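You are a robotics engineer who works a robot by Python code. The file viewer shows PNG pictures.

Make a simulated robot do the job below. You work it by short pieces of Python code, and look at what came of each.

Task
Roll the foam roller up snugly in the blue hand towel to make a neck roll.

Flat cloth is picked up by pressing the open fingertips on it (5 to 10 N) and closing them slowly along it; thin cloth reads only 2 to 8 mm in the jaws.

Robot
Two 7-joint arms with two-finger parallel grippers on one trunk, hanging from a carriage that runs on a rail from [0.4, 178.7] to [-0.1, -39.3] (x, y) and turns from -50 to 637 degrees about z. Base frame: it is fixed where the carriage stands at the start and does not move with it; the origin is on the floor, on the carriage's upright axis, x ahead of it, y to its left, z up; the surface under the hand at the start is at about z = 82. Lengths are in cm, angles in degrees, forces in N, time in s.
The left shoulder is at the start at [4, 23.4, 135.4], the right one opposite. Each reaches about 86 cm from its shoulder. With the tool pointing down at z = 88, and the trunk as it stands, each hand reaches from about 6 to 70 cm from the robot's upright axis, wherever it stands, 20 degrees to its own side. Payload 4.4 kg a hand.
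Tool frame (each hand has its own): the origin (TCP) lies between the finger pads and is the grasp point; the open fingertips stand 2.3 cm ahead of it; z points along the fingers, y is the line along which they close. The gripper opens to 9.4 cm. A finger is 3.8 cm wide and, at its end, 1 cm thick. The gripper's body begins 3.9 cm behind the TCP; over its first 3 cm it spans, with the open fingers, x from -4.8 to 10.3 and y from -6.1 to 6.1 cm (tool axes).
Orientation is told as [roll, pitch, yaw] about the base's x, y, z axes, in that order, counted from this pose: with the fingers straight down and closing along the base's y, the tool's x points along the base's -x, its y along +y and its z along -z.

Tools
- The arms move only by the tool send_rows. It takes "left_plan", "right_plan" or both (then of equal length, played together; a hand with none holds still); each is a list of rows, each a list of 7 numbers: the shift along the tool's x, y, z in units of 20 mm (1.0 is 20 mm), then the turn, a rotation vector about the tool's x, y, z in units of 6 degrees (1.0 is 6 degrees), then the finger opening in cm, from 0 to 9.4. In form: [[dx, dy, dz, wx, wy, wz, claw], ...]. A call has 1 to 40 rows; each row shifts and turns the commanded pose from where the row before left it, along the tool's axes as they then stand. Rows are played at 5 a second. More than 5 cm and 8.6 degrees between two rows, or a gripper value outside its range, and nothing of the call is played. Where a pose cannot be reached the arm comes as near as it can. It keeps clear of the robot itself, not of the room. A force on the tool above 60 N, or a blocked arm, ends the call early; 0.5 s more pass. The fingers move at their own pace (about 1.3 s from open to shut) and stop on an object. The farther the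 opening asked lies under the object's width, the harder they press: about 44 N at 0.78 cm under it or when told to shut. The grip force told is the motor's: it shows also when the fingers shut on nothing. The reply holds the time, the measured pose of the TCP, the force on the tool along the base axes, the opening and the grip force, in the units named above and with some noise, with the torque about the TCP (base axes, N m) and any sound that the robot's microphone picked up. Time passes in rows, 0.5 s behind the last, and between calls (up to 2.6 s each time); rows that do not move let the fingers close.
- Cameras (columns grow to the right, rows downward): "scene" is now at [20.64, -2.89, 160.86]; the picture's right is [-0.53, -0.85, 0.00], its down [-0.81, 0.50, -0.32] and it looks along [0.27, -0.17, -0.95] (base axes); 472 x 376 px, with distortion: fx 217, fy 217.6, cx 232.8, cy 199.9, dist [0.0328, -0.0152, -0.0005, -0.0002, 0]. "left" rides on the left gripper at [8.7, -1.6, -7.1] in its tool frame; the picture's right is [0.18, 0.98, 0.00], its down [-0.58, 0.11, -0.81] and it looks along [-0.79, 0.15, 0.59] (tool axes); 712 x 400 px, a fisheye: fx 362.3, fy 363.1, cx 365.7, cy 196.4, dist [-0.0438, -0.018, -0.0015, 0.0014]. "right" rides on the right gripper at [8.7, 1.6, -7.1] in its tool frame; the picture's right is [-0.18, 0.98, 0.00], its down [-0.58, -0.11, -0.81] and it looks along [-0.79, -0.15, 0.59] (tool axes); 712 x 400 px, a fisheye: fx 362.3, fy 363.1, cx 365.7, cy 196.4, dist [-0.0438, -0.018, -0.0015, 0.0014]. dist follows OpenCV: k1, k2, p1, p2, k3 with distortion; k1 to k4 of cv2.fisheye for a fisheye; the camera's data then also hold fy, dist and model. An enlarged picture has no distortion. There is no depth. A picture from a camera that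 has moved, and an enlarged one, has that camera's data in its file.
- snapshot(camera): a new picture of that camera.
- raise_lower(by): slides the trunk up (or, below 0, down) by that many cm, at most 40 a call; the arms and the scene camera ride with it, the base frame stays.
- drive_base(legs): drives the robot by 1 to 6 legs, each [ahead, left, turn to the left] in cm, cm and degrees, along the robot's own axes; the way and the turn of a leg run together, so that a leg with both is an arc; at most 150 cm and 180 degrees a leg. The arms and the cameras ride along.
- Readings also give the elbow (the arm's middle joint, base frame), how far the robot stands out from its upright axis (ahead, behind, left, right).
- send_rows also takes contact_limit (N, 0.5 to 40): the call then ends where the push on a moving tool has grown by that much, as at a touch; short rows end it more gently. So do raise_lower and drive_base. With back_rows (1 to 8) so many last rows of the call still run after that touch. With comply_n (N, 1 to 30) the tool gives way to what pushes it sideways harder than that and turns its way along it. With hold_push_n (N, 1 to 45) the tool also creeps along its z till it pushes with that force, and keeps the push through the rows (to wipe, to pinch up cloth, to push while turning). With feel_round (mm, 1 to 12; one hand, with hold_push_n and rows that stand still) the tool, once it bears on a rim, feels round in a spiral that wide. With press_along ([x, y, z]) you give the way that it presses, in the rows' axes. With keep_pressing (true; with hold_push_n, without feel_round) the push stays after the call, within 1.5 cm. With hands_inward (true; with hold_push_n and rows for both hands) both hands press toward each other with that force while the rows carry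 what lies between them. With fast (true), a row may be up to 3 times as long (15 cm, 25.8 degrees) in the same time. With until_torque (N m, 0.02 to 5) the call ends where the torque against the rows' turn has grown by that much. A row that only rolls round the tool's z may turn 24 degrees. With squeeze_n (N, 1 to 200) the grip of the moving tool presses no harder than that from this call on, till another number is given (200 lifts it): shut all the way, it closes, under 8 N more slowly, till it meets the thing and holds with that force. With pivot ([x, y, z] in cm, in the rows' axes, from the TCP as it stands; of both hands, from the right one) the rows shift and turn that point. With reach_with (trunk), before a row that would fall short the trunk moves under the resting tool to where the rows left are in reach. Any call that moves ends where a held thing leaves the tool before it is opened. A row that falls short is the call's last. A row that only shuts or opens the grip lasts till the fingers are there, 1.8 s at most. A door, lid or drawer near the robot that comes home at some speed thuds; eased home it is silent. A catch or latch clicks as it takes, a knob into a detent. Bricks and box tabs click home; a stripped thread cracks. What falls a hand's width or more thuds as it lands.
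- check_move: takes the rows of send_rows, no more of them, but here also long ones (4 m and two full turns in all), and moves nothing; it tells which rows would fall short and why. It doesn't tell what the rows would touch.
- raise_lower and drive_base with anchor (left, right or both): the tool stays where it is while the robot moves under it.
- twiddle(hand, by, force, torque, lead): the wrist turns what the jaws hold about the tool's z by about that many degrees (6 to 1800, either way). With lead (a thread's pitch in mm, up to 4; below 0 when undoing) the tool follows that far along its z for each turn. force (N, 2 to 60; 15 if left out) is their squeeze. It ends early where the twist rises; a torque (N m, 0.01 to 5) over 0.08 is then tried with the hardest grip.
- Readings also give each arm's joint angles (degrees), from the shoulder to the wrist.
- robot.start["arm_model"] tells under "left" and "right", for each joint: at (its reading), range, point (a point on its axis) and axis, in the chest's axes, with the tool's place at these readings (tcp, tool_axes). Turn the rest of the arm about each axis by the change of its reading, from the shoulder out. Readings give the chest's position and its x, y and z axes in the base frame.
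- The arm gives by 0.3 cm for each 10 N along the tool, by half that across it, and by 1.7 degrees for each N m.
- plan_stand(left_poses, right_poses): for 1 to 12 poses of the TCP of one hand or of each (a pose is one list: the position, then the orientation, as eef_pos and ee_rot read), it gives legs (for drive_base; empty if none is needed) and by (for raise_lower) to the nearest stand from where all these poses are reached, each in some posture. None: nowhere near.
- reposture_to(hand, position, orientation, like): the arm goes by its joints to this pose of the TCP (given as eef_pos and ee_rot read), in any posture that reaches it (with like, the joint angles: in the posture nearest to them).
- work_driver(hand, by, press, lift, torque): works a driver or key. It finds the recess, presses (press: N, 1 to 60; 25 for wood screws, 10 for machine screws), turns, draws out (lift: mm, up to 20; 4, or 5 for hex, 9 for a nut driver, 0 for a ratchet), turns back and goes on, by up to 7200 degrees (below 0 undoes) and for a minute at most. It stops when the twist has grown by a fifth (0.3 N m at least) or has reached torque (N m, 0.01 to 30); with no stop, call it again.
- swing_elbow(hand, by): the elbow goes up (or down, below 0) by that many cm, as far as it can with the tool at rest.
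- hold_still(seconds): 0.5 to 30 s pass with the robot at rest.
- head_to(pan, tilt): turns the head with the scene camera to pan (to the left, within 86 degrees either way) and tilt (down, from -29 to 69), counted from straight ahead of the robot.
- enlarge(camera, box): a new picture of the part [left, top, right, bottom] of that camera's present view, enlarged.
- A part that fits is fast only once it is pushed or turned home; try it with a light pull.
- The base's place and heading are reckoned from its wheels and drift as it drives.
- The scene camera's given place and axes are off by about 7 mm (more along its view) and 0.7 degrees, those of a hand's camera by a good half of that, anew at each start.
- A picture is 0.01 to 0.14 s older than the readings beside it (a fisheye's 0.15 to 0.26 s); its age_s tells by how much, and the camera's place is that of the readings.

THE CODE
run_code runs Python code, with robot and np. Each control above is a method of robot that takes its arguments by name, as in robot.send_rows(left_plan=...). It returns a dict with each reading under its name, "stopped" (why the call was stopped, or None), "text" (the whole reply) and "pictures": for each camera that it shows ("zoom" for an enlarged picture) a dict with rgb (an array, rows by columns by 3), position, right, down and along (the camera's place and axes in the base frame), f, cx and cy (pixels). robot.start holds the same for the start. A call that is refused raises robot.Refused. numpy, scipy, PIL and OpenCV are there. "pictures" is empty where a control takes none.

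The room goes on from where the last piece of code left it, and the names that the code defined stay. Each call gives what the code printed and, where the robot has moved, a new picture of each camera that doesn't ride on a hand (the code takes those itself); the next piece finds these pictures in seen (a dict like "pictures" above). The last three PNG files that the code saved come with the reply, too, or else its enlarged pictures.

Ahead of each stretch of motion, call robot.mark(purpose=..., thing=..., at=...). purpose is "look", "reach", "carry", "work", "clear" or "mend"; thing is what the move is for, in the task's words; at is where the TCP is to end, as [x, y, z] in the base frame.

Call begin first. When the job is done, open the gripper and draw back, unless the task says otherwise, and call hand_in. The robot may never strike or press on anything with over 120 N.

Request:
begin()

```text
The code runs in /workdir/runs/start0.
clock: 0.0
left_eef_pos: [44.11, -8.43, 112.13]
left_ee_rot: [0.1, 0.0, 0.0]
left_wrist_force: [-0.8, -0.2, 0.3]
left_wrist_torque: [0.01, 0.01, 0.03]
left_opening: 9.4
left_grip_force: 0.0
left_joint angles: [56.7, 0.3, -63.4, 95.8, 55.8, -115.2, 79.6]
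left_elbow: [35.96, 20.71, 115.94]
right_eef_pos: [34.38, -53.74, 115.97]
right_ee_rot: [-0.1, 0.0, 0.2]
right_wrist_force: [-0.3, -0.7, 0.3]
right_wrist_torque: [-0.02, 0.0, 0.01]
right_opening: 9.4
right_grip_force: 0.0
right_joint angles: [-23.0, 73.5, 30.3, 115.2, 78.7, -102.1, 16.5]
right_elbow: [3.03, -59.9, 125.98]
trunk travel left (down, up): [-57.1, 19.9]
robot x, y, heading: [0.08, 0.06, 0.0]
stands out: [48.9, 9.4, 30.2, 67.0]
chest position: [0.08, -0.06, 135.45]
chest axes: [[1.0, 0.0, 0.0], [0.0, 1.0, 0.0], [0.0, 0.0, 1.0]]
head pan, tilt: [-31.9, 71.6]
at 0 s; pictures: scene
```

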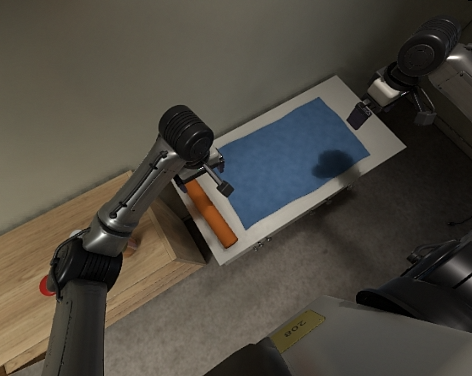

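```python
import cv2, json
from PIL import Image
print(robot.start.keys())
print(robot.start['arm_model'])
p=robot.start['pictures']['scene']
print({k:v for k,v in p.items() if k!='rgb'})
z=robot.enlarge(camera='scene',box=[160,60,420,280])
print(z['text'])
print({k:(v if k!='rgb' else v.shape) for k,v in z['pictures']['zoom'].items()})
Image.fromarray(z['pictures']['zoom']['rgb']).save('z0.png')
L=robot.snapshot(camera='left');R=robot.snapshot(camera='right')
Image.fromarray(L['pictures']['left']['rgb']).save('l0.png')
Image.fromarray(R['pictures']['right']['rgb']).save('r0.png')
print(L['text']);print({k:v for k,v in L['pictures']['left'].items() if k!='rgb'})
print({k:v for k,v in R['pictures']['right'].items() if k!='rgb'})
```

```text
dict_keys(['stopped', 'text', 'clock', 'left_eef_pos', 'left_ee_rot', 'left_wrist_force', 'left_wrist_torque', 'left_opening', 'left_grip_force', 'left_joint angles', 'left_elbow', 'right_eef_pos', 'right_ee_rot', 'right_wrist_force', 'right_wrist_torque', 'right_opening', 'right_grip_force', 'right_joint angles', 'right_elbow', 'trunk travel left (down, up)', 'robot x, y, heading', 'stands out', 'chest position', 'chest axes', 'head pan, tilt', 'pictures', 'arm_model'])
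{'left': {'at': [56.65, 0.34, -63.4, 95.85, 55.78, -115.17, 79.57], 'range': [[-66.0, 170.0], [-23.0, 147.0], [-147.0, 147.0], [2.0, 144.0], [-164.0, 164.0], [-115.0, 115.0], [-172.0, 172.0]], 'point': [[4.0, 16.14, 0.0], [4.0, 23.44, 0.0], [13.39, 23.5, -6.17], [36.07, 20.86, -19.42], [40.46, 11.32, -16.59], [44.09, -8.38, -7.18], [44.09, -8.38, -12.68]], 'axis': [[0.0, -1.0, 0.0], [0.5497, 0.0, 0.8354], [-0.8354, -0.0059, 0.5497], [-0.4893, -0.4477, -0.7484], [-0.1641, 0.8901, -0.4252], [-0.9834, -0.1813, 0.0], [0.0001, -0.0001, 1.0]], 'slides': [False, False, False, False, False, False, False], 'tcp': [44.09, -8.38, -23.38], 'tool_axes': [[-1.0, -0.0002, 0.0001], [-0.0002, 1.0, 0.0001], [-0.0001, 0.0001, -1.0]]}, 'right': {'at': [-22.97, 73.46, 30.27, 115.23, 78.66, -102.09, 16.49], 'range': [[-66.0, 170.0], [-23.0, 147.0], [-147.0, 147.0], [2.0, 144.0], [-164.0, 164.0], [-115.0, 115.0], [-172.0, 172.0]], 'point': [[4.0, -16.14, 0.0], [4.0, -23.43, 0.0], [2.75, -34.2, -2.94], [2.92, -59.78, -9.48], [13.67, -59.78, -7.9], [34.42, -53.61, -3.27], [34.42, -53.62, -8.77]], 'axis': [[0.0, -1.0, 0.0], [-0.9207, 0.0, 0.3902], [-0.1111, -0.9586, -0.2621], [-0.1409, -0.2459, 0.959], [0.9373, 0.2788, 0.2092], [0.2848, -0.9586, 0.0012], [0.0001, -0.0012, -1.0]], 'slides': [False, False, False, False, False, False, False], 'tcp': [34.42, -53.63, -19.47], 'tool_axes': [[-1.0, -0.001, -0.0001], [-0.001, 1.0, -0.0012], [0.0001, -0.0012, -1.0]]}}
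{'position': array([ 20.64,  -2.89, 160.86]), 'right': array([-0.5278, -0.8494,  0.    ]), 'down': array([-0.8061,  0.5009, -0.315 ]), 'along': array([ 0.2676, -0.1663, -0.9491]), 'f': 217.0, 'cx': 232.8, 'cy': 199.9, 'fy': 217.6, 'dist': array([ 0.0328, -0.0152, -0.0005, -0.0002,  0.    ]), 'model': 'radial', 'age_s': 0.053}
1.73 times; it has an f, cx and cy of its own
{'position': array([ 20.64,  -2.89, 160.86]), 'right': array([-0.5278, -0.8494,  0.    ]), 'down': array([-0.8061,  0.5009, -0.315 ]), 'along': array([ 0.2676, -0.1663, -0.9491]), 'f': 376.1, 'cx': 138.9, 'cy': 238.5, 'age_s': 0.053, 'rgb': (376, 472, 3)}
taken
{'position': array([ 35.42, -10.12, 119.17]), 'right': array([-1.852e-01,  9.827e-01,  1.000e-04]), 'down': array([0.5812, 0.1094, 0.8063]), 'along': array([ 0.7923,  0.1495, -0.5914]), 'f': 362.3, 'cx': 365.7, 'cy': 196.4, 'fy': 363.1, 'dist': array([-0.0438, -0.018 , -0.0015,  0.0014]), 'model': 'fisheye', 'age_s': 0.209}
{'position': array([ 25.7 , -52.09, 123.13]), 'right': array([ 0.1825,  0.9832, -0.0016]), 'down': array([ 0.5813, -0.1067,  0.8067]), 'along': array([ 0.7929, -0.1482, -0.591 ]), 'f': 362.3, 'cx': 365.7, 'cy': 196.4, 'fy': 363.1, 'dist': array([-0.0438, -0.018 , -0.0015,  0.0014]), 'model': 'fisheye', 'age_s': 0.193}
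at 0 s; pictures: z0.png, l0.png, r0.png
```

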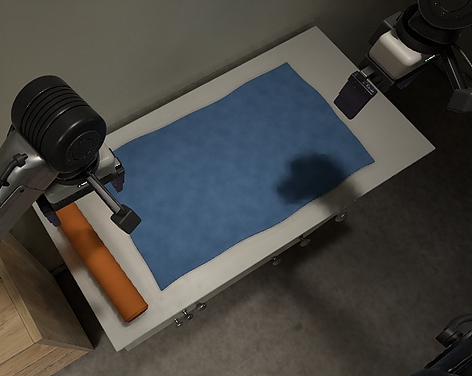

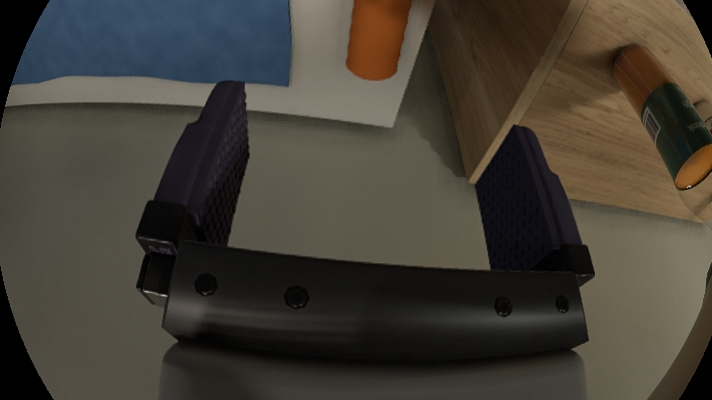

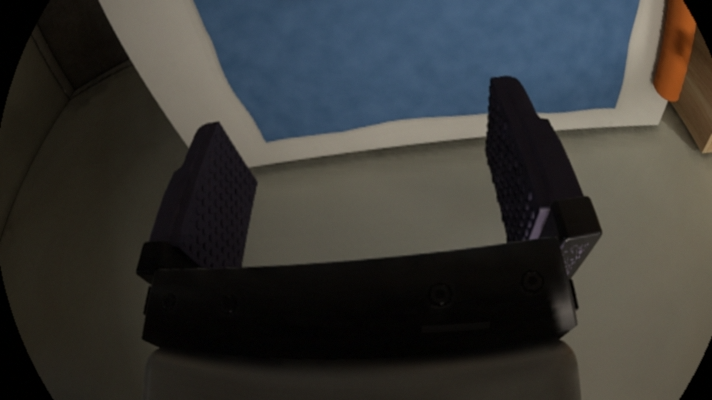

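```python
def ray(p,u,v):
    K=np.array([[p['f'],0,p['cx']],[0,p.get('fy',p['f']),p['cy']],[0,0,1.]])
    pt=np.array([[[u,v]]],float)
    m=p.get('model')
    if m=='fisheye': x,y=cv2.fisheye.undistortPoints(pt,K,np.array(p['dist'],float))[0,0]
    elif m=='radial': x,y=cv2.undistortPoints(pt,K,np.array(p['dist'],float))[0,0]
    else: x,y=(u-K[0,2])/K[0,0],(v-K[1,2])/K[1,1]
    d=x*np.array(p['right'])+y*np.array(p['down'])+np.array(p['along'])
    return np.array(p['position'],float),d/np.linalg.norm(d)
def onz(p,u,v,z):
    o,d=ray(p,u,v); return o+d*(z-o[2])/d[2]
def tri(*obs):
    A=np.zeros((3,3));b=np.zeros(3);rs=[]
    for p,u,v in obs:
        o,d=ray(p,u,v);M=np.eye(3)-np.outer(d,d);A+=M;b+=M@o;rs.append((o,M))
    x=np.linalg.solve(A,b)
    return x.round(2),[round(float(np.linalg.norm(M@(x-o))),2) for o,M in rs]
def proj(p,X):
    X=np.atleast_2d(np.array(X,float))-np.array(p['position'])
    c=np.stack([X@np.array(p['right']),X@np.array(p['down']),X@np.array(p['along'])],1)
    K=np.array([[p['f'],0,p['cx']],[0,p.get('fy',p['f']),p['cy']],[0,0,1.]])
    m=p.get('model')
    if m=='fisheye': return cv2.fisheye.projectPoints(c[None],np.zeros(3),np.zeros(3),K,np.array(p['dist'],float))[0][0]
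    D=np.array(p['dist'],float) if m=='radial' else np.zeros(5)
    return cv2.projectPoints(c,np.zeros(3),np.zeros(3),K,D)[0][:,0]
def ortho(p,z,x0=15,x1=75,y0=-70,y1=20,s=10):
    # top view: up = +x, left = +y
    xs=np.arange(x1,x0,-1/s);ys=np.arange(y1,y0,-1/s)
    X,Y=np.meshgrid(xs,ys,indexing='ij')
    P=np.stack([X.ravel(),Y.ravel(),np.full(X.size,z)],1)
    uv=proj(p,P).reshape(X.shape+(2,)).astype(np.float32)
    im=cv2.remap(p['rgb'],uv[...,0],uv[...,1],cv2.INTER_CUBIC).copy()
    for x in range(int(np.ceil(x0/10)*10),int(x1)+1,10):
        r=int((x1-x)*s);cv2.line(im,(0,r),(12,r),(255,255,0),1);cv2.putText(im,str(x),(14,r+4),0,.4,(255,255,0))
        for y in range(int(np.ceil(y0/10)*10),int(y1)+1,10):
            cv2.drawMarker(im,(int((y1-y)*s),r),(255,255,0),cv2.MARKER_CROSS,5)
    for y in range(int(np.ceil(y0/10)*10),int(y1)+1,10):
        c=int((y1-y)*s);cv2.putText(im,str(y),(c-10,12),0,.4,(255,255,0))
    return im
def save(im,n): Image.fromarray(im).save(n)
Z0=z['pictures']['zoom'];L0=L['pictures']['left'];R0=R['pictures']['right']
print('towel far right',tri((Z0,287,62),(R0,266,141)))
print('table far right',tri((Z0,315,25),(R0,243,169)))
print('towel far left',tri((L0,289,86),(R0,615,107)))
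print('table far left',tri((L0,393,127),(R0,658,124)))
za=robot.enlarge(camera='scene',box=[165,170,275,270])['pictures']['zoom']
save(za['rgb'],'za.png')
save(ortho(Z0,82),'o0.png')
save(ortho(L0,82),'o1.png')
```

```text
towel far right (array([ 64.68, -76.91,  80.1 ]), [0.13, 0.13])
table far right (array([ 63.65, -79.64,  88.9 ]), [1.86, 1.86])
towel far left (array([ 63.96, -14.77,  81.33]), [0.21, 0.21])
table far left (array([69.35,  0.34, 80.65]), [0.25, 0.25])
at 0 s; pictures: za.png, o0.png, o1.png
```

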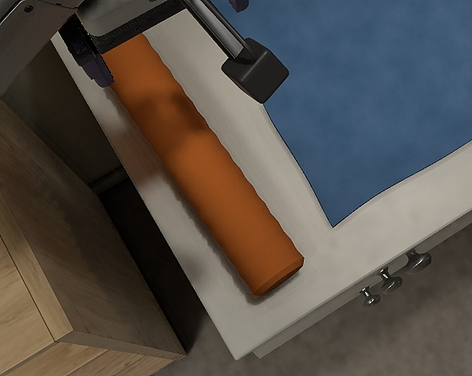

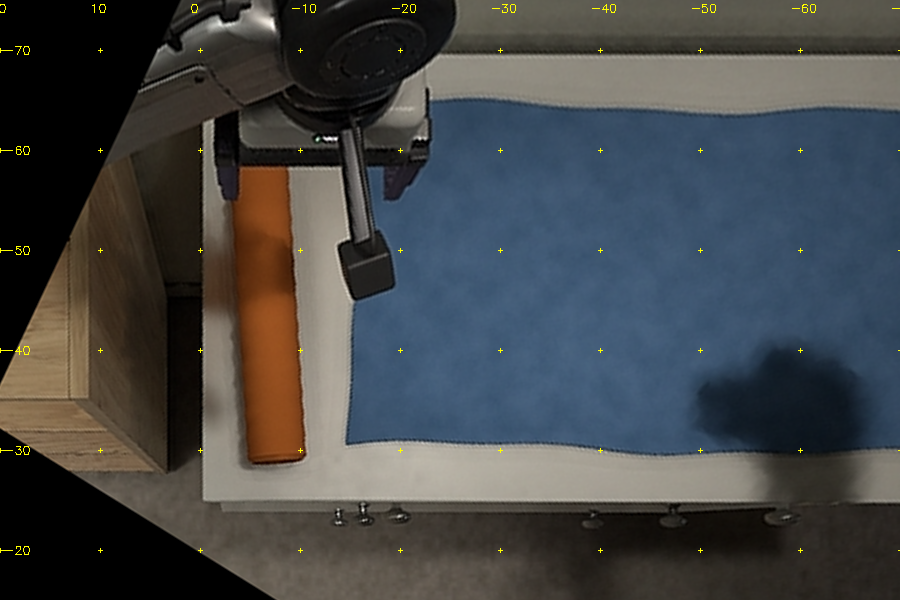

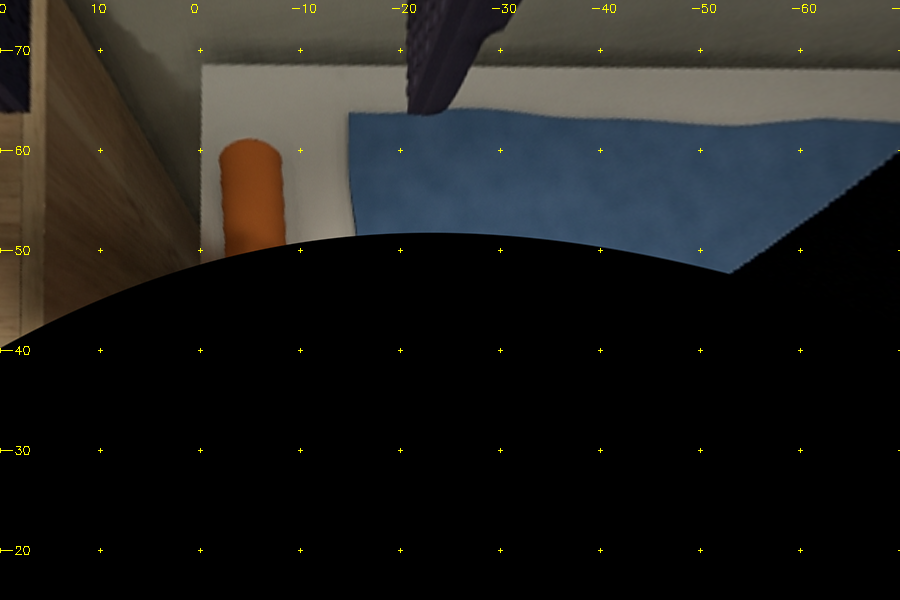

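```python
save(ortho(Z0,81.5,15,80,-95,10,9),'o0.png')
zb=robot.enlarge(camera='left',box=[250,0,470,130])['pictures']['zoom']
save(zb['rgb'],'zb.png')
zc=robot.enlarge(camera='scene',box=[210,215,260,255])['pictures']['zoom']
save(zc['rgb'],'zc.png')
```

```text
at 0 s; pictures: o0.png, zb.png, zc.png
```

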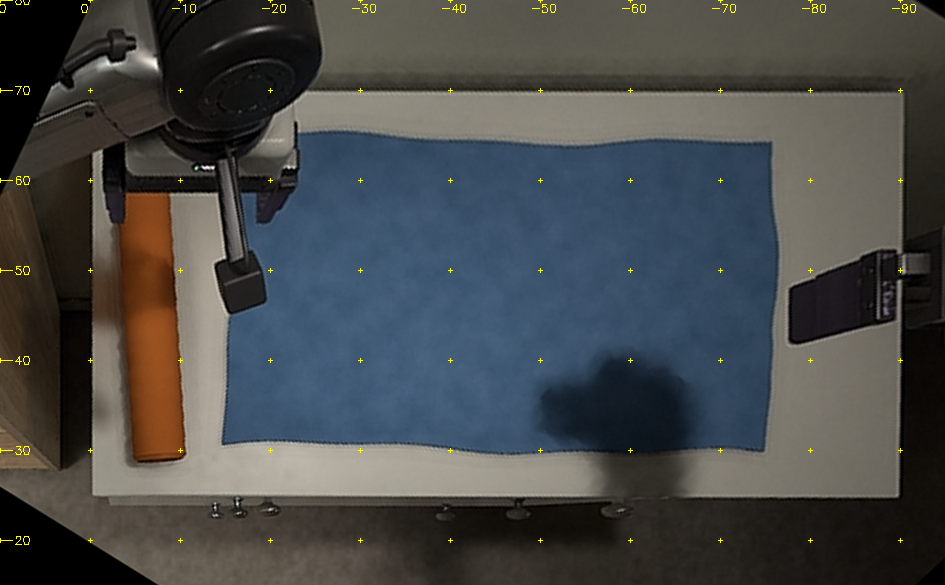

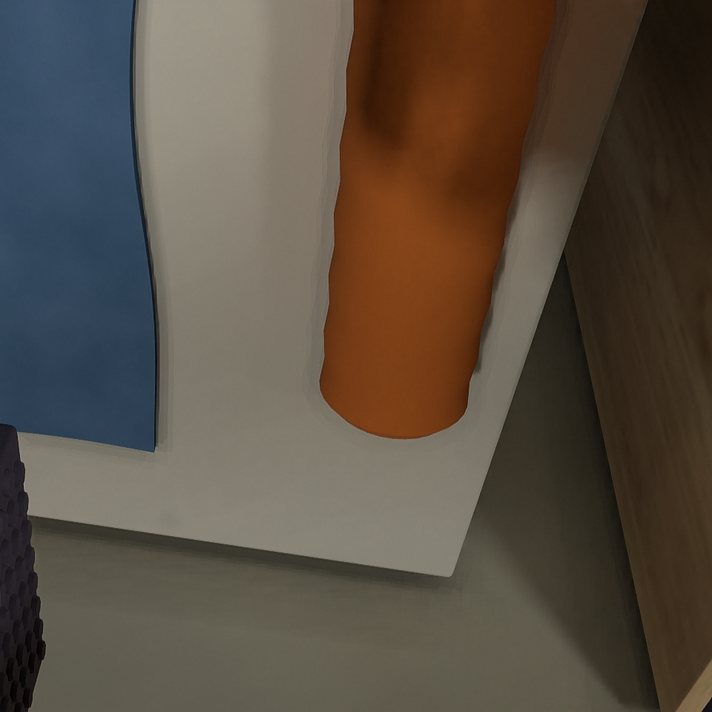

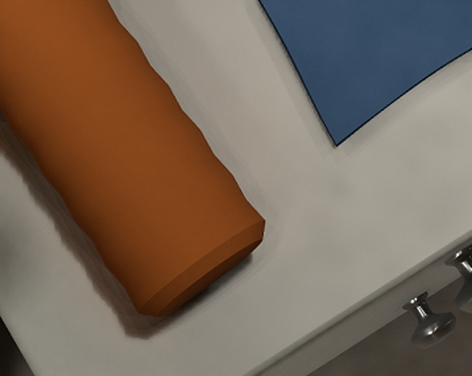

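```python
from scipy.optimize import least_squares
def omask(rgb):
    h=cv2.cvtColor(rgb,cv2.COLOR_RGB2HSV)
    return ((h[...,0]>5)&(h[...,0]<18)&(h[...,1]>185)&(h[...,2]>35)).astype(np.uint8)
def bmask(rgb):
    h=cv2.cvtColor(rgb,cv2.COLOR_RGB2HSV)
    return ((h[...,0]>95)&(h[...,0]<115)&(h[...,1]>70)&(h[...,2]>12)).astype(np.uint8)
obs=[]
m=omask(zb['rgb'])
for v in range(10,370,20):
    u=np.where(m[v,300:600])[0]+300
    obs+= [(zb,u[0]-.5,v),(zb,u[-1]+.5,v)]
nb=len(obs)
m=omask(za['rgb'])
for v in range(90,250,10):
    u=np.where(m[v,100:330])[0]+100
    obs+= [(za,u[0]-.5,v),(za,u[-1]+.5,v)]
rays=[ray(*o) for o in obs]
def res(q,zz=None,sel=slice(None)):
    c=np.array([45,q[0],q[3] if zz is None else zz]);a=np.array([np.cos(q[1]),np.sin(q[1]),0])
    out=[]
    for o,d in rays[sel]:
        n=np.cross(a,d);n/=np.linalg.norm(n);out.append(abs((o-c)@n)-q[2])
    return out
s=least_squares(res,[-6,0.06,2.8,84.5],loss='soft_l1',f_scale=.1);print(s.x,np.degrees(s.x[1]),np.std(s.fun))
for zz in (84,84.5,85):
  for sel in (slice(0,nb),slice(nb,None)):
    s=least_squares(lambda q:res(q,zz,sel),[-6,0.06,2.8],loss='soft_l1',f_scale=.1);print(zz,s.x.round(2),np.degrees(s.x[1]).round(1),np.std(s.fun).round(2))
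print('far end sides',onz(zb,320,385,84.5),onz(zb,468,405,84.5),'far bottom',onz(zb,392,439,87.2))
print('near end',onz(zc,141,314,84.5),onz(zc,265,222,84.5))
print('towel corners',onz(zc,336,146,82),onz(zb,155,451,82),onz(Z0,287,62,82),onz(Z0,374,161,82))
```

```text
[-6.27934319e+00  6.56846131e-02  2.69724706e+00  8.67614825e+01] 3.7634511114294633 0.0491278418372103
84 [-5.97  0.06  2.9 ] 3.5 0.04
84 [-6.48  0.06  2.83] 3.6 0.04
84.5 [-6.02  0.06  2.86] 3.5 0.04
84.5 [-6.45  0.06  2.82] 3.6 0.04
85 [-6.07  0.06  2.81] 3.5 0.04
85 [-6.41  0.06  2.8 ] 3.6 0.04
far end sides [57.68122408 -8.12749836 84.5       ] [57.46690962 -2.25533341 84.5       ] far bottom [57.6788128  -5.30403092 87.2       ]
near end [28.68414661 -4.69004227 84.5       ] [ 29.12061003 -10.33149436  84.5       ]
towel corners [ 30.42334603 -14.47835689  82.        ] [ 63.84739036 -14.70372683  82.        ] [ 63.75298685 -75.31039361  82.        ] [ 29.89594986 -74.28362457  82.        ]
at 0 s; pictures: none, as the robot has not moved
```

```python
from scipy.spatial.transform import Rotation as Rot, Slerp
RZ=np.diag([-1.,1,-1])
def Rm(rpy): return Rot.from_euler('xyz',rpy,degrees=True).as_matrix()@RZ
def rpy(Rr): return Rot.from_matrix(Rr@RZ.T).as_euler('xyz',degrees=True)
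last=robot.start
cmd={}
def sync(h,r=None):
    r=r or last
    cmd[h]=[np.array(r[h+'_eef_pos'],float),Rm(r[h+'_ee_rot']),cmd[h][2] if h in cmd else r[h+'_opening']]
sync('left');sync('right')
def torows(h,poses):
    p,Rr,_=cmd[h];rows=[]
    for q,Q,g in poses:
        d=Rr.T@(np.array(q)-p)/2
        w=Rot.from_matrix(Rr.T@Q).as_rotvec(degrees=True)/6
        rows.append([*map(float,d),*map(float,w),float(np.clip(g,0,9.4))]);p,Rr=np.array(q,float),Q
    return rows
def seg(a,b,n,ease=False):
    sl=Slerp([0,1],Rot.from_matrix([a[1],b[1]]));out=[]
    for i in range(1,n+1):
        t=i/n
        if ease: t=0.5*t+0.5*(3*t*t-2*t**3)
        out.append([np.array(a[0])*(1-t)+np.array(b[0])*t,sl(t).as_matrix(),a[2]*(1-t)+b[2]*t])
    return out
def P(x,y,z,r=0,p=0,yw=0,g=9.4): return [np.array([x,y,z],float),Rm([r,p,yw]),g]
def show(r):
    for h in ('left','right'):
        print(h,r[h+'_eef_pos'],r[h+'_ee_rot'],'F',r[h+'_wrist_force'],'T',r[h+'_wrist_torque'],'op',r[h+'_opening'],r[h+'_grip_force'],'J',r[h+'_joint angles'],'el',r[h+'_elbow'])
    print('stopped',r['stopped'],'base',r['robot x, y, heading'],'chest',r['chest position'],'t',r['clock'])
    ex=[l for l in r['text'].split('\n') if not l.startswith(('left_','right_','clock','trunk travel','robot x','stands out','chest','head pan'))]
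    if ex: print(ex)
def go(left=None,right=None,quiet=False,**kw):
    global last
    a={}
    if left: a['left_plan']=torows('left',left)
    if right: a['right_plan']=torows('right',right)
    r=robot.send_rows(**a,**kw);last=r
    for h,pl in (('left',left),('right',right)):
        if pl:
            cmd[h]=[np.array(pl[-1][0],float),pl[-1][1],pl[-1][2]]
            if r['stopped'] or 'hold_push_n' in kw: sync(h,r)
    if not quiet or r['stopped']: show(r)
    return r
def chk(left=None,right=None):
    a={}
    if left: a['left_plan']=torows('left',left)
    if right: a['right_plan']=torows('right',right)
    print(robot.check_move(**a)['text'])
lp=[[43.3,-6.3,85,0,0,3.5],[47,-26,85,0,0,0],[57,-18,84,0,0,0],[57,-31,90,45,0,0],[57,-32,87,35,0,0],[57,-30,87,-35,0,0]]
rp=[[37,-18,84,0,0,0],[37,-31,90,45,0,0],[37,-32,87,35,0,0],[37,-30,87,-35,0,0]]
print(robot.plan_stand(left_poses=lp,right_poses=rp)['text'])
print(Rm([45,0,0]))
```

```text
legs: [[-0.05, -22.7, 0.0], [0.0, 0.0, -30.0]]
by: -50.0
[[-1.          0.          0.        ]
 [ 0.          0.70710678  0.70710678]
 [ 0.          0.70710678 -0.70710678]]
at 0 s; pictures: scene
```

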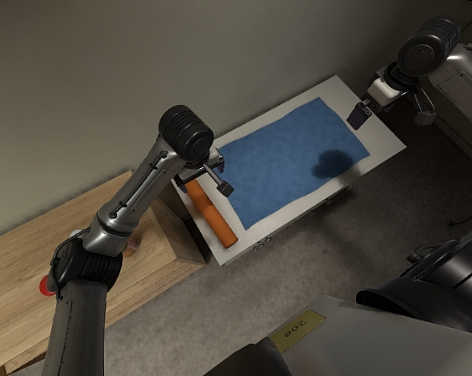

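```python
AM=robot.start['arm_model']
def fk(h,q):
    m=AM[h];T=np.eye(4);pts=[]
    for i in range(7):
        pt=np.array(m['point'][i]);pts.append(T[:3,:3]@pt+T[:3,3])
        ax=np.array(m['axis'][i]);Ri=Rot.from_rotvec(ax/np.linalg.norm(ax)*np.radians(q[i]-m['at'][i])).as_matrix()
        Ti=np.eye(4);Ti[:3,:3]=Ri;Ti[:3,3]=pt-Ri@pt;T=T@Ti
    return T[:3,:3]@np.array(m['tcp'])+T[:3,3],T[:3,:3]@np.array(m['tool_axes']).T,np.array(pts)
def ik(h,pos,Rr,stand,q0,wreg=0.02):
    y0,hd,zc=stand;C=Rot.from_euler('z',hd,degrees=True).as_matrix();o=np.array([0,y0,zc])
    pl=C.T@(np.array(pos)-o);Rl=C.T@Rr
    rg=np.array(AM[h]['range'])
    def f(q):
        p,Q,_=fk(h,q)
        mg=np.minimum(q-rg[:,0],rg[:,1]-q)
        return np.r_[p-pl,Rot.from_matrix(Q@Rl.T).as_rotvec()*30,wreg*0.1*(q-q0),0.01*np.maximum(0,20-mg)]
    s=least_squares(f,np.clip(q0,rg[:,0]+.1,rg[:,1]-.1),bounds=(rg[:,0],rg[:,1]),max_nfev=40)
    p,Q,pts=fk(h,s.x)
    return s.x,np.linalg.norm(s.fun[:6]),(C@pts.T).T+o,np.minimum(s.x-rg[:,0],rg[:,1]-s.x).min()
def test(stand,lp,rp,verbose=True):
    out=[]
    for h,ps in (('left',lp),('right',rp)):
        q=np.array(last[h+'_joint angles'])
        for p in ps:
            q,e,pts,mg=ik(h,p[:3],Rm(p[3:]),stand,q)
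            out.append((e,q[3],mg))
            if verbose: print(h,p,'err',round(e,2),'q',q.round(0),'elb',pts[3].round(0),'wr',pts[5].round(0))
    o=np.array(out);return o[:,0].max().round(2),o[:,1].min().round(0),o[:,2].min().round(0)
for st in [(-25,-20,120),(-20,-20,120),(-30,-15,120),(-35,-10,120),(-39,0,120),(-39,-10,125),(-25,-25,125),(-15,-25,120),(-30,-20,115)]:
    print(st,test(st,lp,rp,False))
test((-30,-15,120),lp,rp)
```

```text
(-25, -20, 120) (np.float64(0.0), np.float64(67.0), np.float64(11.0))
(-20, -20, 120) (np.float64(0.0), np.float64(54.0), np.float64(12.0))
(-30, -15, 120) (np.float64(0.0), np.float64(70.0), np.float64(8.0))
(-35, -10, 120) (np.float64(0.01), np.float64(72.0), np.float64(5.0))
(-39, 0, 120) (np.float64(0.0), np.float64(66.0), np.float64(8.0))
(-39, -10, 125) (np.float64(0.59), np.float64(64.0), np.float64(0.0))
(-25, -25, 125) (np.float64(0.01), np.float64(67.0), np.float64(7.0))
(-15, -25, 120) (np.float64(0.0), np.float64(47.0), np.float64(10.0))
(-30, -20, 115) (np.float64(0.0), np.float64(80.0), np.float64(4.0))
left [43.3, -6.3, 85, 0, 0, 3.5] err 0.0 q [ 19.  65. -41. 125.  59. -88.  66.] elb [ 26.  21. 104.] wr [ 43.  -6. 101.]
left [47, -26, 85, 0, 0, 0] err 0.0 q [ 45.  37. -64. 111.  56. -97.  78.] elb [38.  5. 99.] wr [ 47. -26. 101.]
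left [57, -18, 84, 0, 0, 0] err 0.0 q [ 48.  43. -61.  95.  61. -90.  59.] elb [ 38.   9. 102.] wr [ 57. -18. 100.]
left [57, -31, 90, 45, 0, 0] err 0.0 q [  90.    7. -124.   70.   92. -102.   77.] elb [ 47. -16. 118.] wr [ 57. -42. 101.]
left [57, -32, 87, 35, 0, 0] err 0.0 q [  87.    9. -122.   71.   90.  -93.   77.] elb [ 47. -15. 117.] wr [ 57. -41. 100.]
left [57, -30, 87, -35, 0, 0] err 0.0 q [ 74.  43. -99.  94.  95. -40.  58.] elb [ 43.   7. 111.] wr [ 57. -21. 100.]
right [37, -18, 84, 0, 0, 0] err 0.0 q [  46.  -14.  -81.   83.   45. -102.   74.] elb [ 26. -49.  96.] wr [ 37. -18. 100.]
right [37, -31, 90, 45, 0, 0] err 0.0 q [ 32.  13. -55. 111.  64. -79.  55.] elb [ 17. -65.  89.] wr [ 37. -42. 101.]
right [37, -32, 87, 35, 0, 0] err 0.0 q [ 34.  14. -59. 110.  58. -83.  57.] elb [ 17. -65.  90.] wr [ 37. -41. 100.]
right [37, -30, 87, -35, 0, 0] err 0.0 q [  80.  -15. -114.   88.   81. -103.   91.] elb [ 35. -51. 113.] wr [ 37. -21. 100.]
at 0 s; pictures: none, as the robot has not moved
```

```python
zd=robot.enlarge(camera='scene',box=[20,150,220,330])['pictures']['zoom']
save(zd['rgb'],'zd.png')
ze=robot.enlarge(camera='left',box=[420,0,712,260])['pictures']['zoom']
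save(ze['rgb'],'ze.png')
```

```text
at 0 s; pictures: zd.png, ze.png
```

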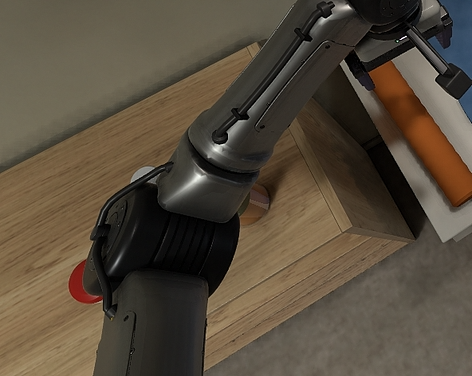

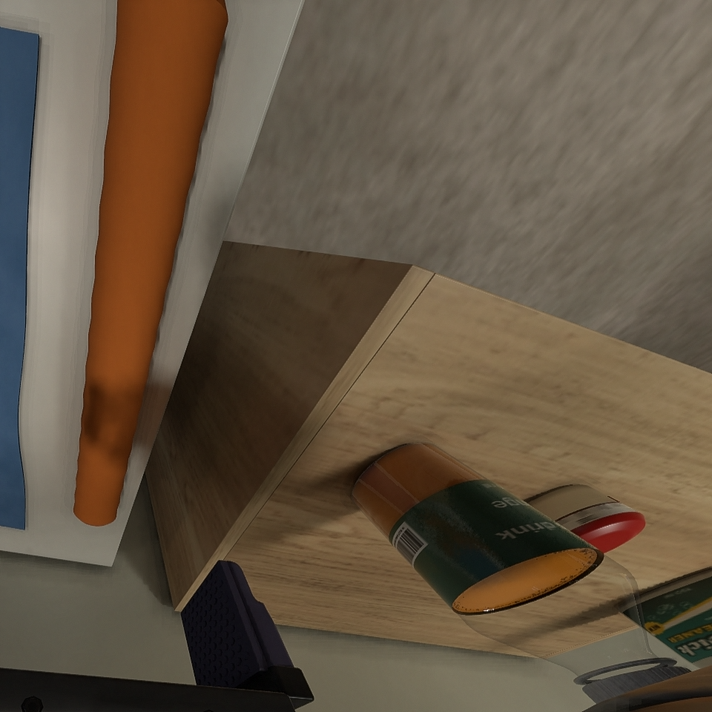

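```python
print('cab corner',tri((zd,344,233),(ze,413,265)))
print('cab back corner',tri((zd,256,42),(ze,177,610)))
print('bottle base',tri((zd,250,203),(ze,400,480)))
print('bottle cap',tri((zd,147,183),(ze,645,711)))
print('jar lid',tri((zd,88,283),(ze,605,535)))
print({k:v for k,v in ze.items() if k!='rgb'})
for st in [(-22,-20,125),(-25,-20,128),(-22,-25,125)]:
    print(st,test(st,lp,rp,True))
print(test((0,0,135),lp[:1],[]))
```

```text
cab corner (array([33.27, 11.33, 88.91]), [0.38, 0.38])
cab back corner (array([68.71,  9.96, 90.45]), [0.49, 0.49])
bottle base (array([43.77, 20.42, 92.96]), [0.12, 0.12])
bottle cap (array([ 44.53,  21.41, 113.82]), [0.31, 0.31])
jar lid (array([43.86, 41.4 , 96.29]), [0.48, 0.48])
{'position': array([ 35.42, -10.12, 119.17]), 'right': array([-1.852e-01,  9.827e-01,  1.000e-04]), 'down': array([0.5812, 0.1094, 0.8063]), 'along': array([ 0.7923,  0.1495, -0.5914]), 'f': 290.1, 'cx': 89.7, 'cy': 622.1, 'age_s': 0.209}
left [43.3, -6.3, 85, 0, 0, 3.5] err 0.0 q [ 16.  55. -44. 122.  50. -90.  74.] elb [ 30.  23. 103.] wr [ 43.  -6. 101.]
left [47, -26, 85, 0, 0, 0] err 0.0 q [ 39.  29. -62. 102.  48. -97.  79.] elb [ 39.   6. 100.] wr [ 47. -26. 101.]
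left [57, -18, 84, 0, 0, 0] err 0.0 q [ 42.  36. -57.  90.  53. -89.  63.] elb [ 40.  10. 103.] wr [ 57. -18. 100.]
left [57, -31, 90, 45, 0, 0] err 0.0 q [  80.    0. -120.   53.   88. -104.   74.] elb [ 45. -16. 117.] wr [ 57. -42. 101.]
left [57, -32, 87, 35, 0, 0] err 0.0 q [  78.    2. -117.   54.   87.  -94.   75.] elb [ 46. -15. 116.] wr [ 57. -41. 100.]
left [57, -30, 87, -35, 0, 0] err 0.0 q [ 66.  37. -94.  87.  86. -38.  65.] elb [ 46.   8. 112.] wr [ 57. -21. 100.]
right [37, -18, 84, 0, 0, 0] err 0.0 q [  37.   -8.  -76.   86.   34. -102.   61.] elb [ 20. -45.  96.] wr [ 37. -18. 100.]
right [37, -31, 90, 45, 0, 0] err 0.0 q [ 24.  14. -45. 105.  66. -85.  37.] elb [  9. -57.  92.] wr [ 37. -42. 101.]
right [37, -32, 87, 35, 0, 0] err 0.0 q [ 25.  14. -49. 104.  58. -87.  38.] elb [ 10. -58.  93.] wr [ 37. -41. 100.]
right [37, -30, 87, -35, 0, 0] err 0.0 q [  74.   -8. -116.   90.   70. -102.   85.] elb [ 31. -50. 114.] wr [ 37. -21. 100.]
(-22, -20, 125) (np.float64(0.0), np.float64(53.0), np.float64(11.0))
left [43.3, -6.3, 85, 0, 0, 3.5] err 0.0 q [ 24.  63. -59. 118.  52. -76.  76.] elb [ 31.  23. 111.] wr [ 43.  -6. 101.]
left [47, -26, 85, 0, 0, 0] err 0.0 q [ 38.  33. -65. 102.  48. -90.  78.] elb [ 38.   5. 103.] wr [ 47. -26. 101.]
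left [57, -18, 84, 0, 0, 0] err 0.0 q [ 41.  40. -61.  88.  54. -83.  61.] elb [ 39.   9. 106.] wr [ 57. -18. 100.]
left [57, -31, 90, 45, 0, 0] err 0.0 q [  77.    5. -118.   56.   83. -102.   75.] elb [ 46. -17. 118.] wr [ 57. -42. 101.]
left [57, -32, 87, 35, 0, 0] err 0.0 q [  75.    6. -115.   57.   82.  -93.   76.] elb [ 46. -15. 117.] wr [ 57. -41. 100.]
left [57, -30, 87, -35, 0, 0] err 0.0 q [ 61.  40. -92.  86.  86. -37.  59.] elb [ 44.   7. 113.] wr [ 57. -21. 100.]
right [37, -18, 84, 0, 0, 0] err 0.0 q [ 32. -13. -74.  78.  27. -99.  57.] elb [ 18. -44.  98.] wr [ 37. -18. 100.]
right [37, -31, 90, 45, 0, 0] err 0.0 q [ 20.   8. -44. 101.  60. -85.  33.] elb [  9. -57.  94.] wr [ 37. -42. 101.]
right [37, -32, 87, 35, 0, 0] err 0.0 q [ 21.   9. -48.  99.  52. -86.  35.] elb [  9. -57.  94.] wr [ 37. -41. 100.]
right [37, -30, 87, -35, 0, 0] err 0.0 q [  67.  -11. -114.   82.   65. -104.   83.] elb [ 30. -50. 113.] wr [ 37. -21. 100.]
(-25, -20, 128) (np.float64(0.0), np.float64(56.0), np.float64(10.0))
left [43.3, -6.3, 85, 0, 0, 3.5] err 0.0 q [  7.  59. -36. 125.  50. -87.  76.] elb [ 31.  24. 105.] wr [ 43.  -6. 101.]
left [47, -26, 85, 0, 0, 0] err 0.0 q [ 35.  34. -57. 106.  47. -97.  81.] elb [40.  6. 99.] wr [ 47. -26. 101.]
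left [57, -18, 84, 0, 0, 0] err 0.0 q [ 37.  42. -53.  94.  53. -89.  65.] elb [ 41.  10. 103.] wr [ 57. -18. 100.]
left [57, -31, 90, 45, 0, 0] err 0.0 q [  81.    8. -119.   61.   89. -103.   79.] elb [ 48. -16. 118.] wr [ 57. -42. 101.]
left [57, -32, 87, 35, 0, 0] err 0.0 q [  79.   10. -117.   62.   87.  -94.   80.] elb [ 48. -14. 117.] wr [ 57. -41. 100.]
left [57, -30, 87, -35, 0, 0] err 0.0 q [ 67.  44. -97.  92.  84. -35.  69.] elb [ 48.   8. 113.] wr [ 57. -21. 100.]
right [37, -18, 84, 0, 0, 0] err 0.0 q [  37.  -12.  -78.   83.   34. -101.   58.] elb [ 18. -45.  97.] wr [ 37. -18. 100.]
right [37, -31, 90, 45, 0, 0] err 0.0 q [ 26.   9. -48. 101.  65. -87.  34.] elb [  9. -56.  92.] wr [ 37. -42. 101.]
right [37, -32, 87, 35, 0, 0] err 0.0 q [ 27.  10. -52. 100.  58. -88.  36.] elb [  9. -57.  93.] wr [ 37. -41. 100.]
right [37, -30, 87, -35, 0, 0] err 0.0 q [  72.  -12. -115.   86.   67. -103.   81.] elb [ 29. -50. 113.] wr [ 37. -21. 100.]
(-22, -25, 125) (np.float64(0.0), np.float64(61.0), np.float64(11.0))
left [43.3, -6.3, 85, 0, 0, 3.5] err 0.0 q [ 41.   3. -76.  74.  40. -84.  71.] elb [ 29.  23. 107.] wr [ 43.  -6. 101.]
(np.float64(0.0), np.float64(74.0), np.float64(26.0))
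at 0 s; pictures: none, as the robot has not moved
```

```python
robot.mark(purpose='reach',thing='foam roller',at=[43.3,-6.3,85.4])
pl=seg(cmd['left'],P(43.3,-6.3,97,0,0,3.5),7,True)
chk(left=pl)
r=go(left=pl)
def wide(cam,box=[156,0,556,400]):
    return robot.enlarge(camera=cam,box=box)['pictures']['zoom']
L1=robot.snapshot(camera='left')['pictures']['left']
w1=wide('left')
save(w1['rgb'],'w1.png');save(ortho(w1,84.8,20,72,-30,10,14),'o1.png')
```

```text
every row is in reach
left [43.09, -6.26, 96.85] [0.0, 0.1, 3.3] F [-0.2, 0.8, -0.6] T [0.04, 0.01, 0.0] op 9.4 0.0 J [52.2, 7.3, -79.9, 89.8, 52.6, -93.5, 81.3] el [34.09, 24.96, 112.82]
right [34.39, -53.75, 115.98] [-0.1, 0.0, 0.2] F [-0.1, 0.5, 0.0] T [-0.03, 0.03, 0.01] op 9.4 0.1 J [-23.0, 73.5, 30.3, 115.2, 78.6, -102.1, 16.5] el [3.03, -59.9, 125.98]
stopped None base [0.08, 0.06, 0.0] chest [0.09, -0.07, 135.46] t 1.9
["left joints allow a turn about the tool's z of: [260.0, -120.0]"]
at 2 s; pictures: scene, w1.png, o1.png
```

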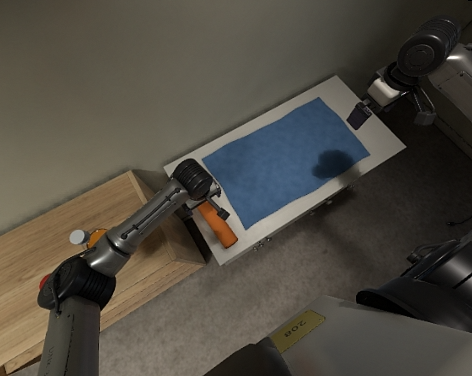

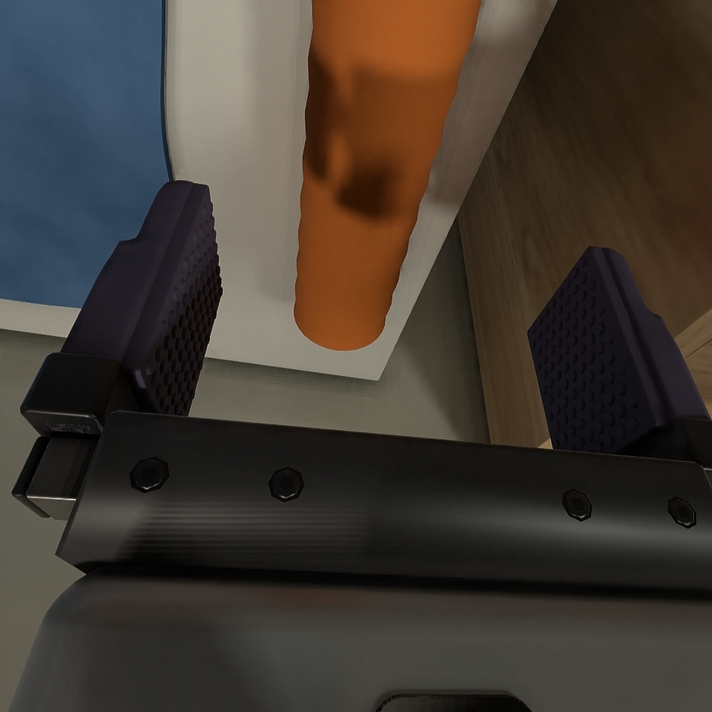

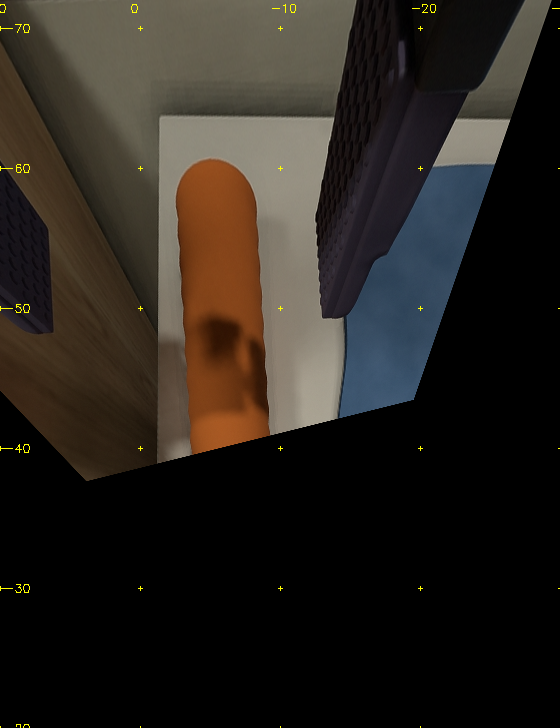

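```python
print('table corner',tri((zb,452,577),(w1,378,380)))
zf=robot.enlarge(camera='scene',box=[30,200,150,320])['pictures']['zoom']
save(zf['rgb'],'zf.png')
print(zf['f'],zf['cx'],zf['cy'])
```

```text
table corner (array([69.61,  0.21, 80.96]), [0.12, 0.12])
689.8 682.8 -0.3
at 2 s; pictures: zf.png
```

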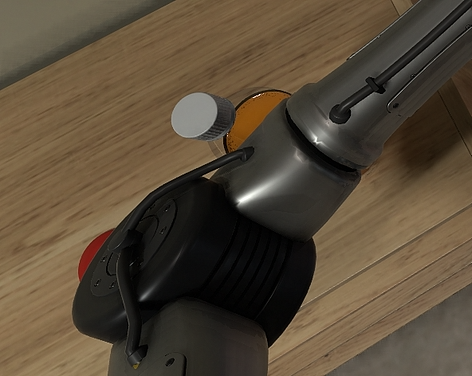

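```python
lp=[[43.3,-6.3,85,0,0,3.5],[47,-28,85,0,0,0],[38,-19,84,0,0,0],[38,-31,90,45,0,0],[38,-32,87,35,0,0],[38,-30,87,-35,0,0],[38,-42,87,35,0,0]]
rp=[[56,-19,84,0,0,0],[56,-31,90,45,0,0],[56,-32,87,35,0,0],[56,-30,87,-35,0,0],[47,-45,87,-35,0,0],[47,-72,87,35,0,0]]
print(test((-22,0,124),lp,rp))
```

```text
left [43.3, -6.3, 85, 0, 0, 3.5] err 0.0 q [ 50.  39. -77. 109.  57. -87.  70.] elb [ 28.  23. 104.] wr [ 43.  -6. 101.]
left [47, -28, 85, 0, 0, 0] err 0.0 q [ 55.   6. -80.  82.  54. -90.  73.] elb [ 35.   2. 103.] wr [ 47. -28. 101.]
left [38, -19, 84, 0, 0, 0] err 0.0 q [ 48.  23. -82. 108.  51. -93.  82.] elb [ 31.  13. 101.] wr [ 38. -19. 100.]
left [38, -31, 90, 45, 0, 0] err 0.0 q [  80.  -19. -120.   73.   93. -107.   95.] elb [ 38. -14. 117.] wr [ 38. -42. 101.]
left [38, -32, 87, 35, 0, 0] err 0.0 q [  76.  -16. -117.   75.   86. -100.   95.] elb [ 38. -12. 114.] wr [ 38. -41. 100.]
left [38, -30, 87, -35, 0, 0] err 0.0 q [ 62.  20. -98. 107.  59. -47.  91.] elb [ 36.  11. 106.] wr [ 38. -21. 100.]
left [38, -42, 87, 35, 0, 0] err 3.17 q [  59.  -23.  -94.   60.   58. -115.   85.] elb [ 32. -16. 106.] wr [ 37. -48. 101.]
right [56, -19, 84, 0, 0, 0] err 0.0 q [ 44.  -5. -46.  63.  28. -98.  43.] elb [ 31. -40.  99.] wr [ 56. -19. 100.]
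right [56, -31, 90, 45, 0, 0] err 0.0 q [ 30.   8. -16.  83.  59. -93.  25.] elb [ 25. -50.  93.] wr [ 56. -42. 101.]
right [56, -32, 87, 35, 0, 0] err 0.0 q [ 31.  10. -21.  81.  52. -93.  25.] elb [ 25. -51.  94.] wr [ 56. -41. 100.]
right [56, -30, 87, -35, 0, 0] err 0.0 q [  71.    7.  -99.   66.   61. -103.   63.] elb [ 39. -47. 111.] wr [ 56. -21. 100.]
right [47, -45, 87, -35, 0, 0] err 0.0 q [  79.   31. -114.  100.   65.  -96.   76.] elb [ 37. -62. 116.] wr [ 47. -36. 100.]
right [47, -72, 87, 35, 0, 0] err 0.0 q [ 55.  69. -81.  71. 124. -68. -14.] elb [ 18. -79. 115.] wr [ 47. -81. 100.]
(np.float64(3.17), np.float64(60.0), np.float64(0.0))
at 2 s; pictures: none, as the robot has not moved
```

```python
robot.mark(purpose='reach',thing='foam roller',at=[43.3,-6.3,85.4])
r=robot.drive_base(legs=[[0,-26,0]],anchor='left');last=r;show(r);sync('left');sync('right')
w2=wide('left',[206,0,506,300])
save(ortho(w2,84.6,30,72,-25,10,14),'o1.png')
```

```text
left [43.13, -5.89, 96.71] [0.0, 0.1, 3.5] F [0.6, -0.4, -0.8] T [-0.02, 0.02, 0.02] op 9.4 0.0 J [49.0, 44.2, -75.4, 110.1, 58.2, -85.7, 66.6] el [26.21, 21.88, 117.3]
right [34.58, -79.14, 115.98] [0.0, 0.0, 0.4] F [0.9, 0.0, -0.7] T [0.01, -0.01, 0.01] op 9.4 0.0 J [-23.0, 73.4, 30.2, 115.2, 78.6, -102.0, 16.5] el [3.23, -85.17, 125.84]
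stopped None base [0.02, -25.45, 0.3] chest [0.04, -25.76, 135.47] t 7.5
at 8 s; pictures: scene, o1.png
```

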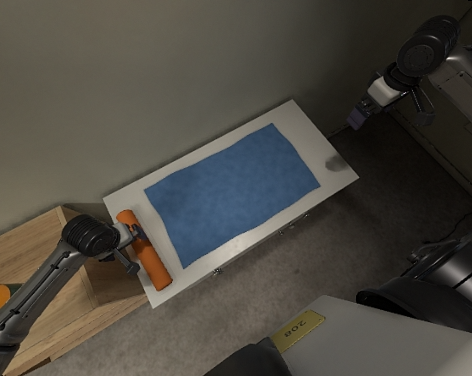

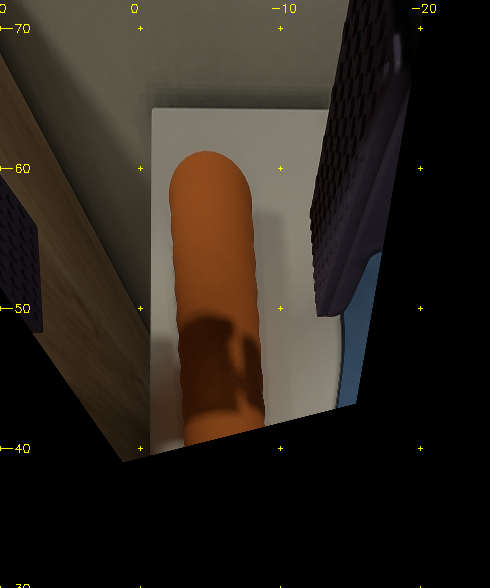

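```python
S1=robot.enlarge(camera='scene',box=[95,90,365,310])['pictures']['zoom']
save(ortho(S1,81.7,15,80,-95,10,9),'o0.png')
r=robot.raise_lower(by=-11.7);last=r;show(r);sync('left');sync('right')
c=cmd['left']
r=go(left=[[c[0],c[1],4.5]]*3,squeeze_n=12)
w3=wide('left');save(w3['rgb'],'w1.png')
```

```text
left [43.11, -5.88, 85.26] [-0.1, 0.0, 3.6] F [-0.3, 0.0, -0.5] T [0.01, 0.01, -0.01] op 9.4 0.0 J [49.2, 44.3, -75.5, 110.2, 58.2, -85.7, 66.7] el [26.29, 21.93, 105.83]
right [34.6, -79.18, 104.27] [-0.1, -0.1, 0.4] F [-0.6, 0.1, 0.5] T [0.01, -0.02, 0.02] op 9.4 0.0 J [-23.0, 73.4, 30.4, 115.3, 78.6, -102.1, 16.5] el [3.18, -85.52, 114.65]
stopped None base [0.02, -25.45, 0.3] chest [-0.03, -25.75, 123.85] t 9.5
left [43.06, -5.9, 85.1] [-0.1, 0.0, 3.6] F [0.1, 0.2, 0.4] T [0.02, 0.01, -0.01] op 5.75 10.8 J [49.1, 44.2, -75.5, 110.1, 58.2, -85.6, 66.7] el [26.15, 21.97, 105.21]
right [34.62, -79.27, 104.22] [-0.1, 0.0, 0.3] F [0.3, -0.6, 0.9] T [0.03, 0.04, 0.02] op 9.4 0.1 J [-23.0, 73.4, 30.2, 115.2, 78.6, -102.0, 16.5] el [3.18, -85.52, 114.65]
stopped None base [0.02, -25.45, 0.3] chest [-0.05, -25.75, 123.85] t 13.1
["left joints allow a turn about the tool's z of: [250.0, -130.0]"]
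at 13 s; pictures: scene, o0.png, w1.png
```

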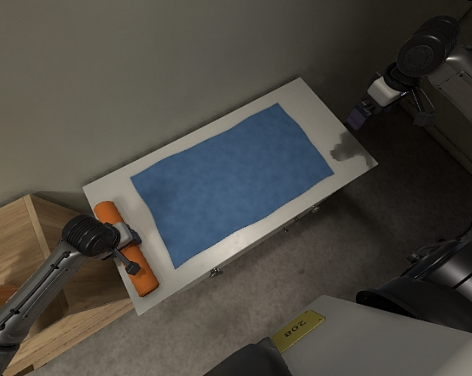

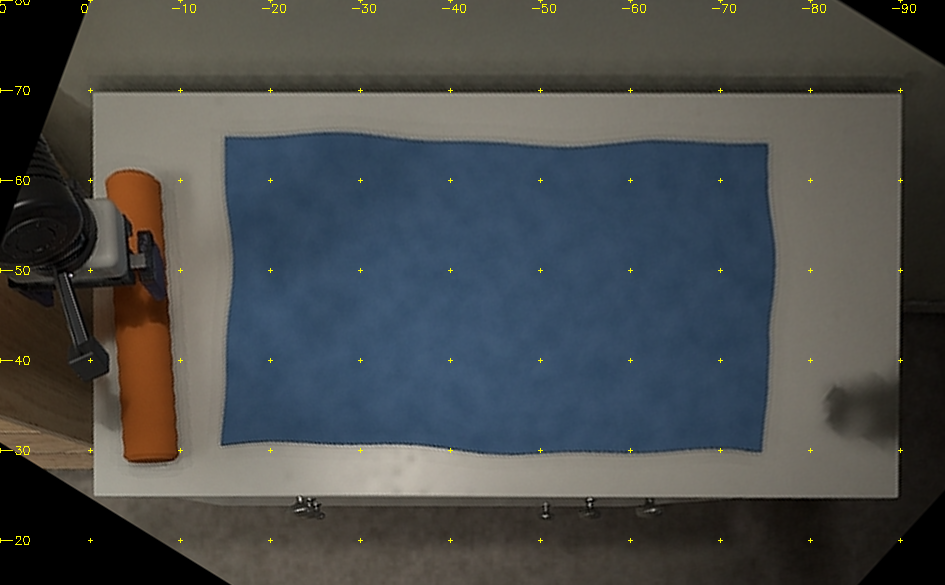

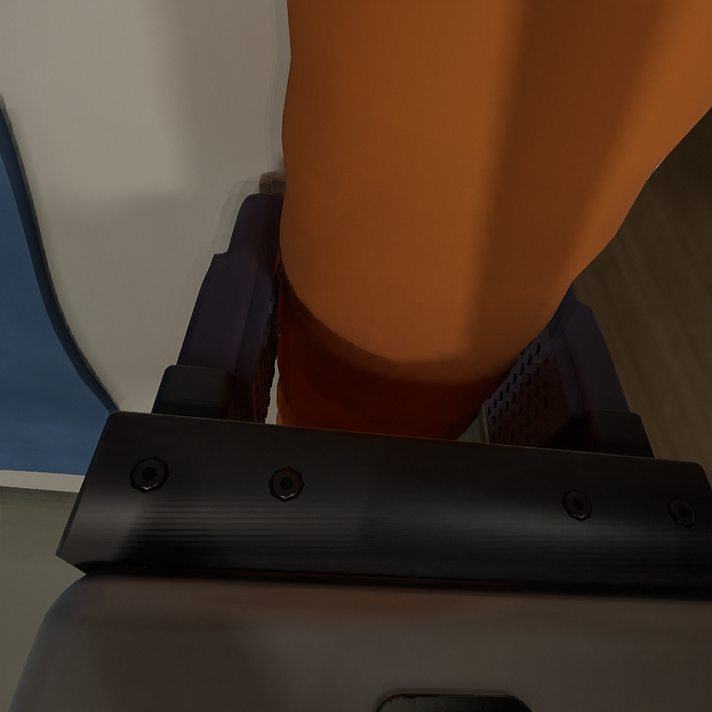

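```python
from scipy.interpolate import CubicSpline, PchipInterpolator
def spline(h,keys,n,start=None):
    # keys: list of (x,y,z,roll,pitch,yaw,g); smooth path from the commanded pose
    c=start or cmd[h];K=np.array([[*c[0],*rpy(c[1]),c[2]]]+[list(k) for k in keys],float)
    d=np.linalg.norm(np.diff(K[:,:3],axis=0),axis=1)+0.25*np.linalg.norm(np.diff(K[:,3:6],axis=0),axis=1)+1e-3
    s=np.r_[0,np.cumsum(d)];f=PchipInterpolator(s/s[-1],K)
    t=np.arange(1,n+1)/n;t=0.4*t+0.6*(3*t*t-2*t**3)
    return [P(*f(u)) for u in t]
robot.mark(purpose='carry',thing='foam roller',at=[46.8,-28.3,85.4])
pl=spline('left',[(43.3,-7,88.3,0,0,3.3,4.5),(45,-17,89.5,0,0,1.5,4.5),(46.7,-27.3,88,0,0,-0.5,4.5),(46.8,-28.3,86.1,0,0,-0.6,4.5)],16)
pr=spline('right',[(54,-53,100,0,0,0,9.4)],16)
chk(pl,pr)
```

```text
every row is in reach
at 13 s; pictures: scene
```

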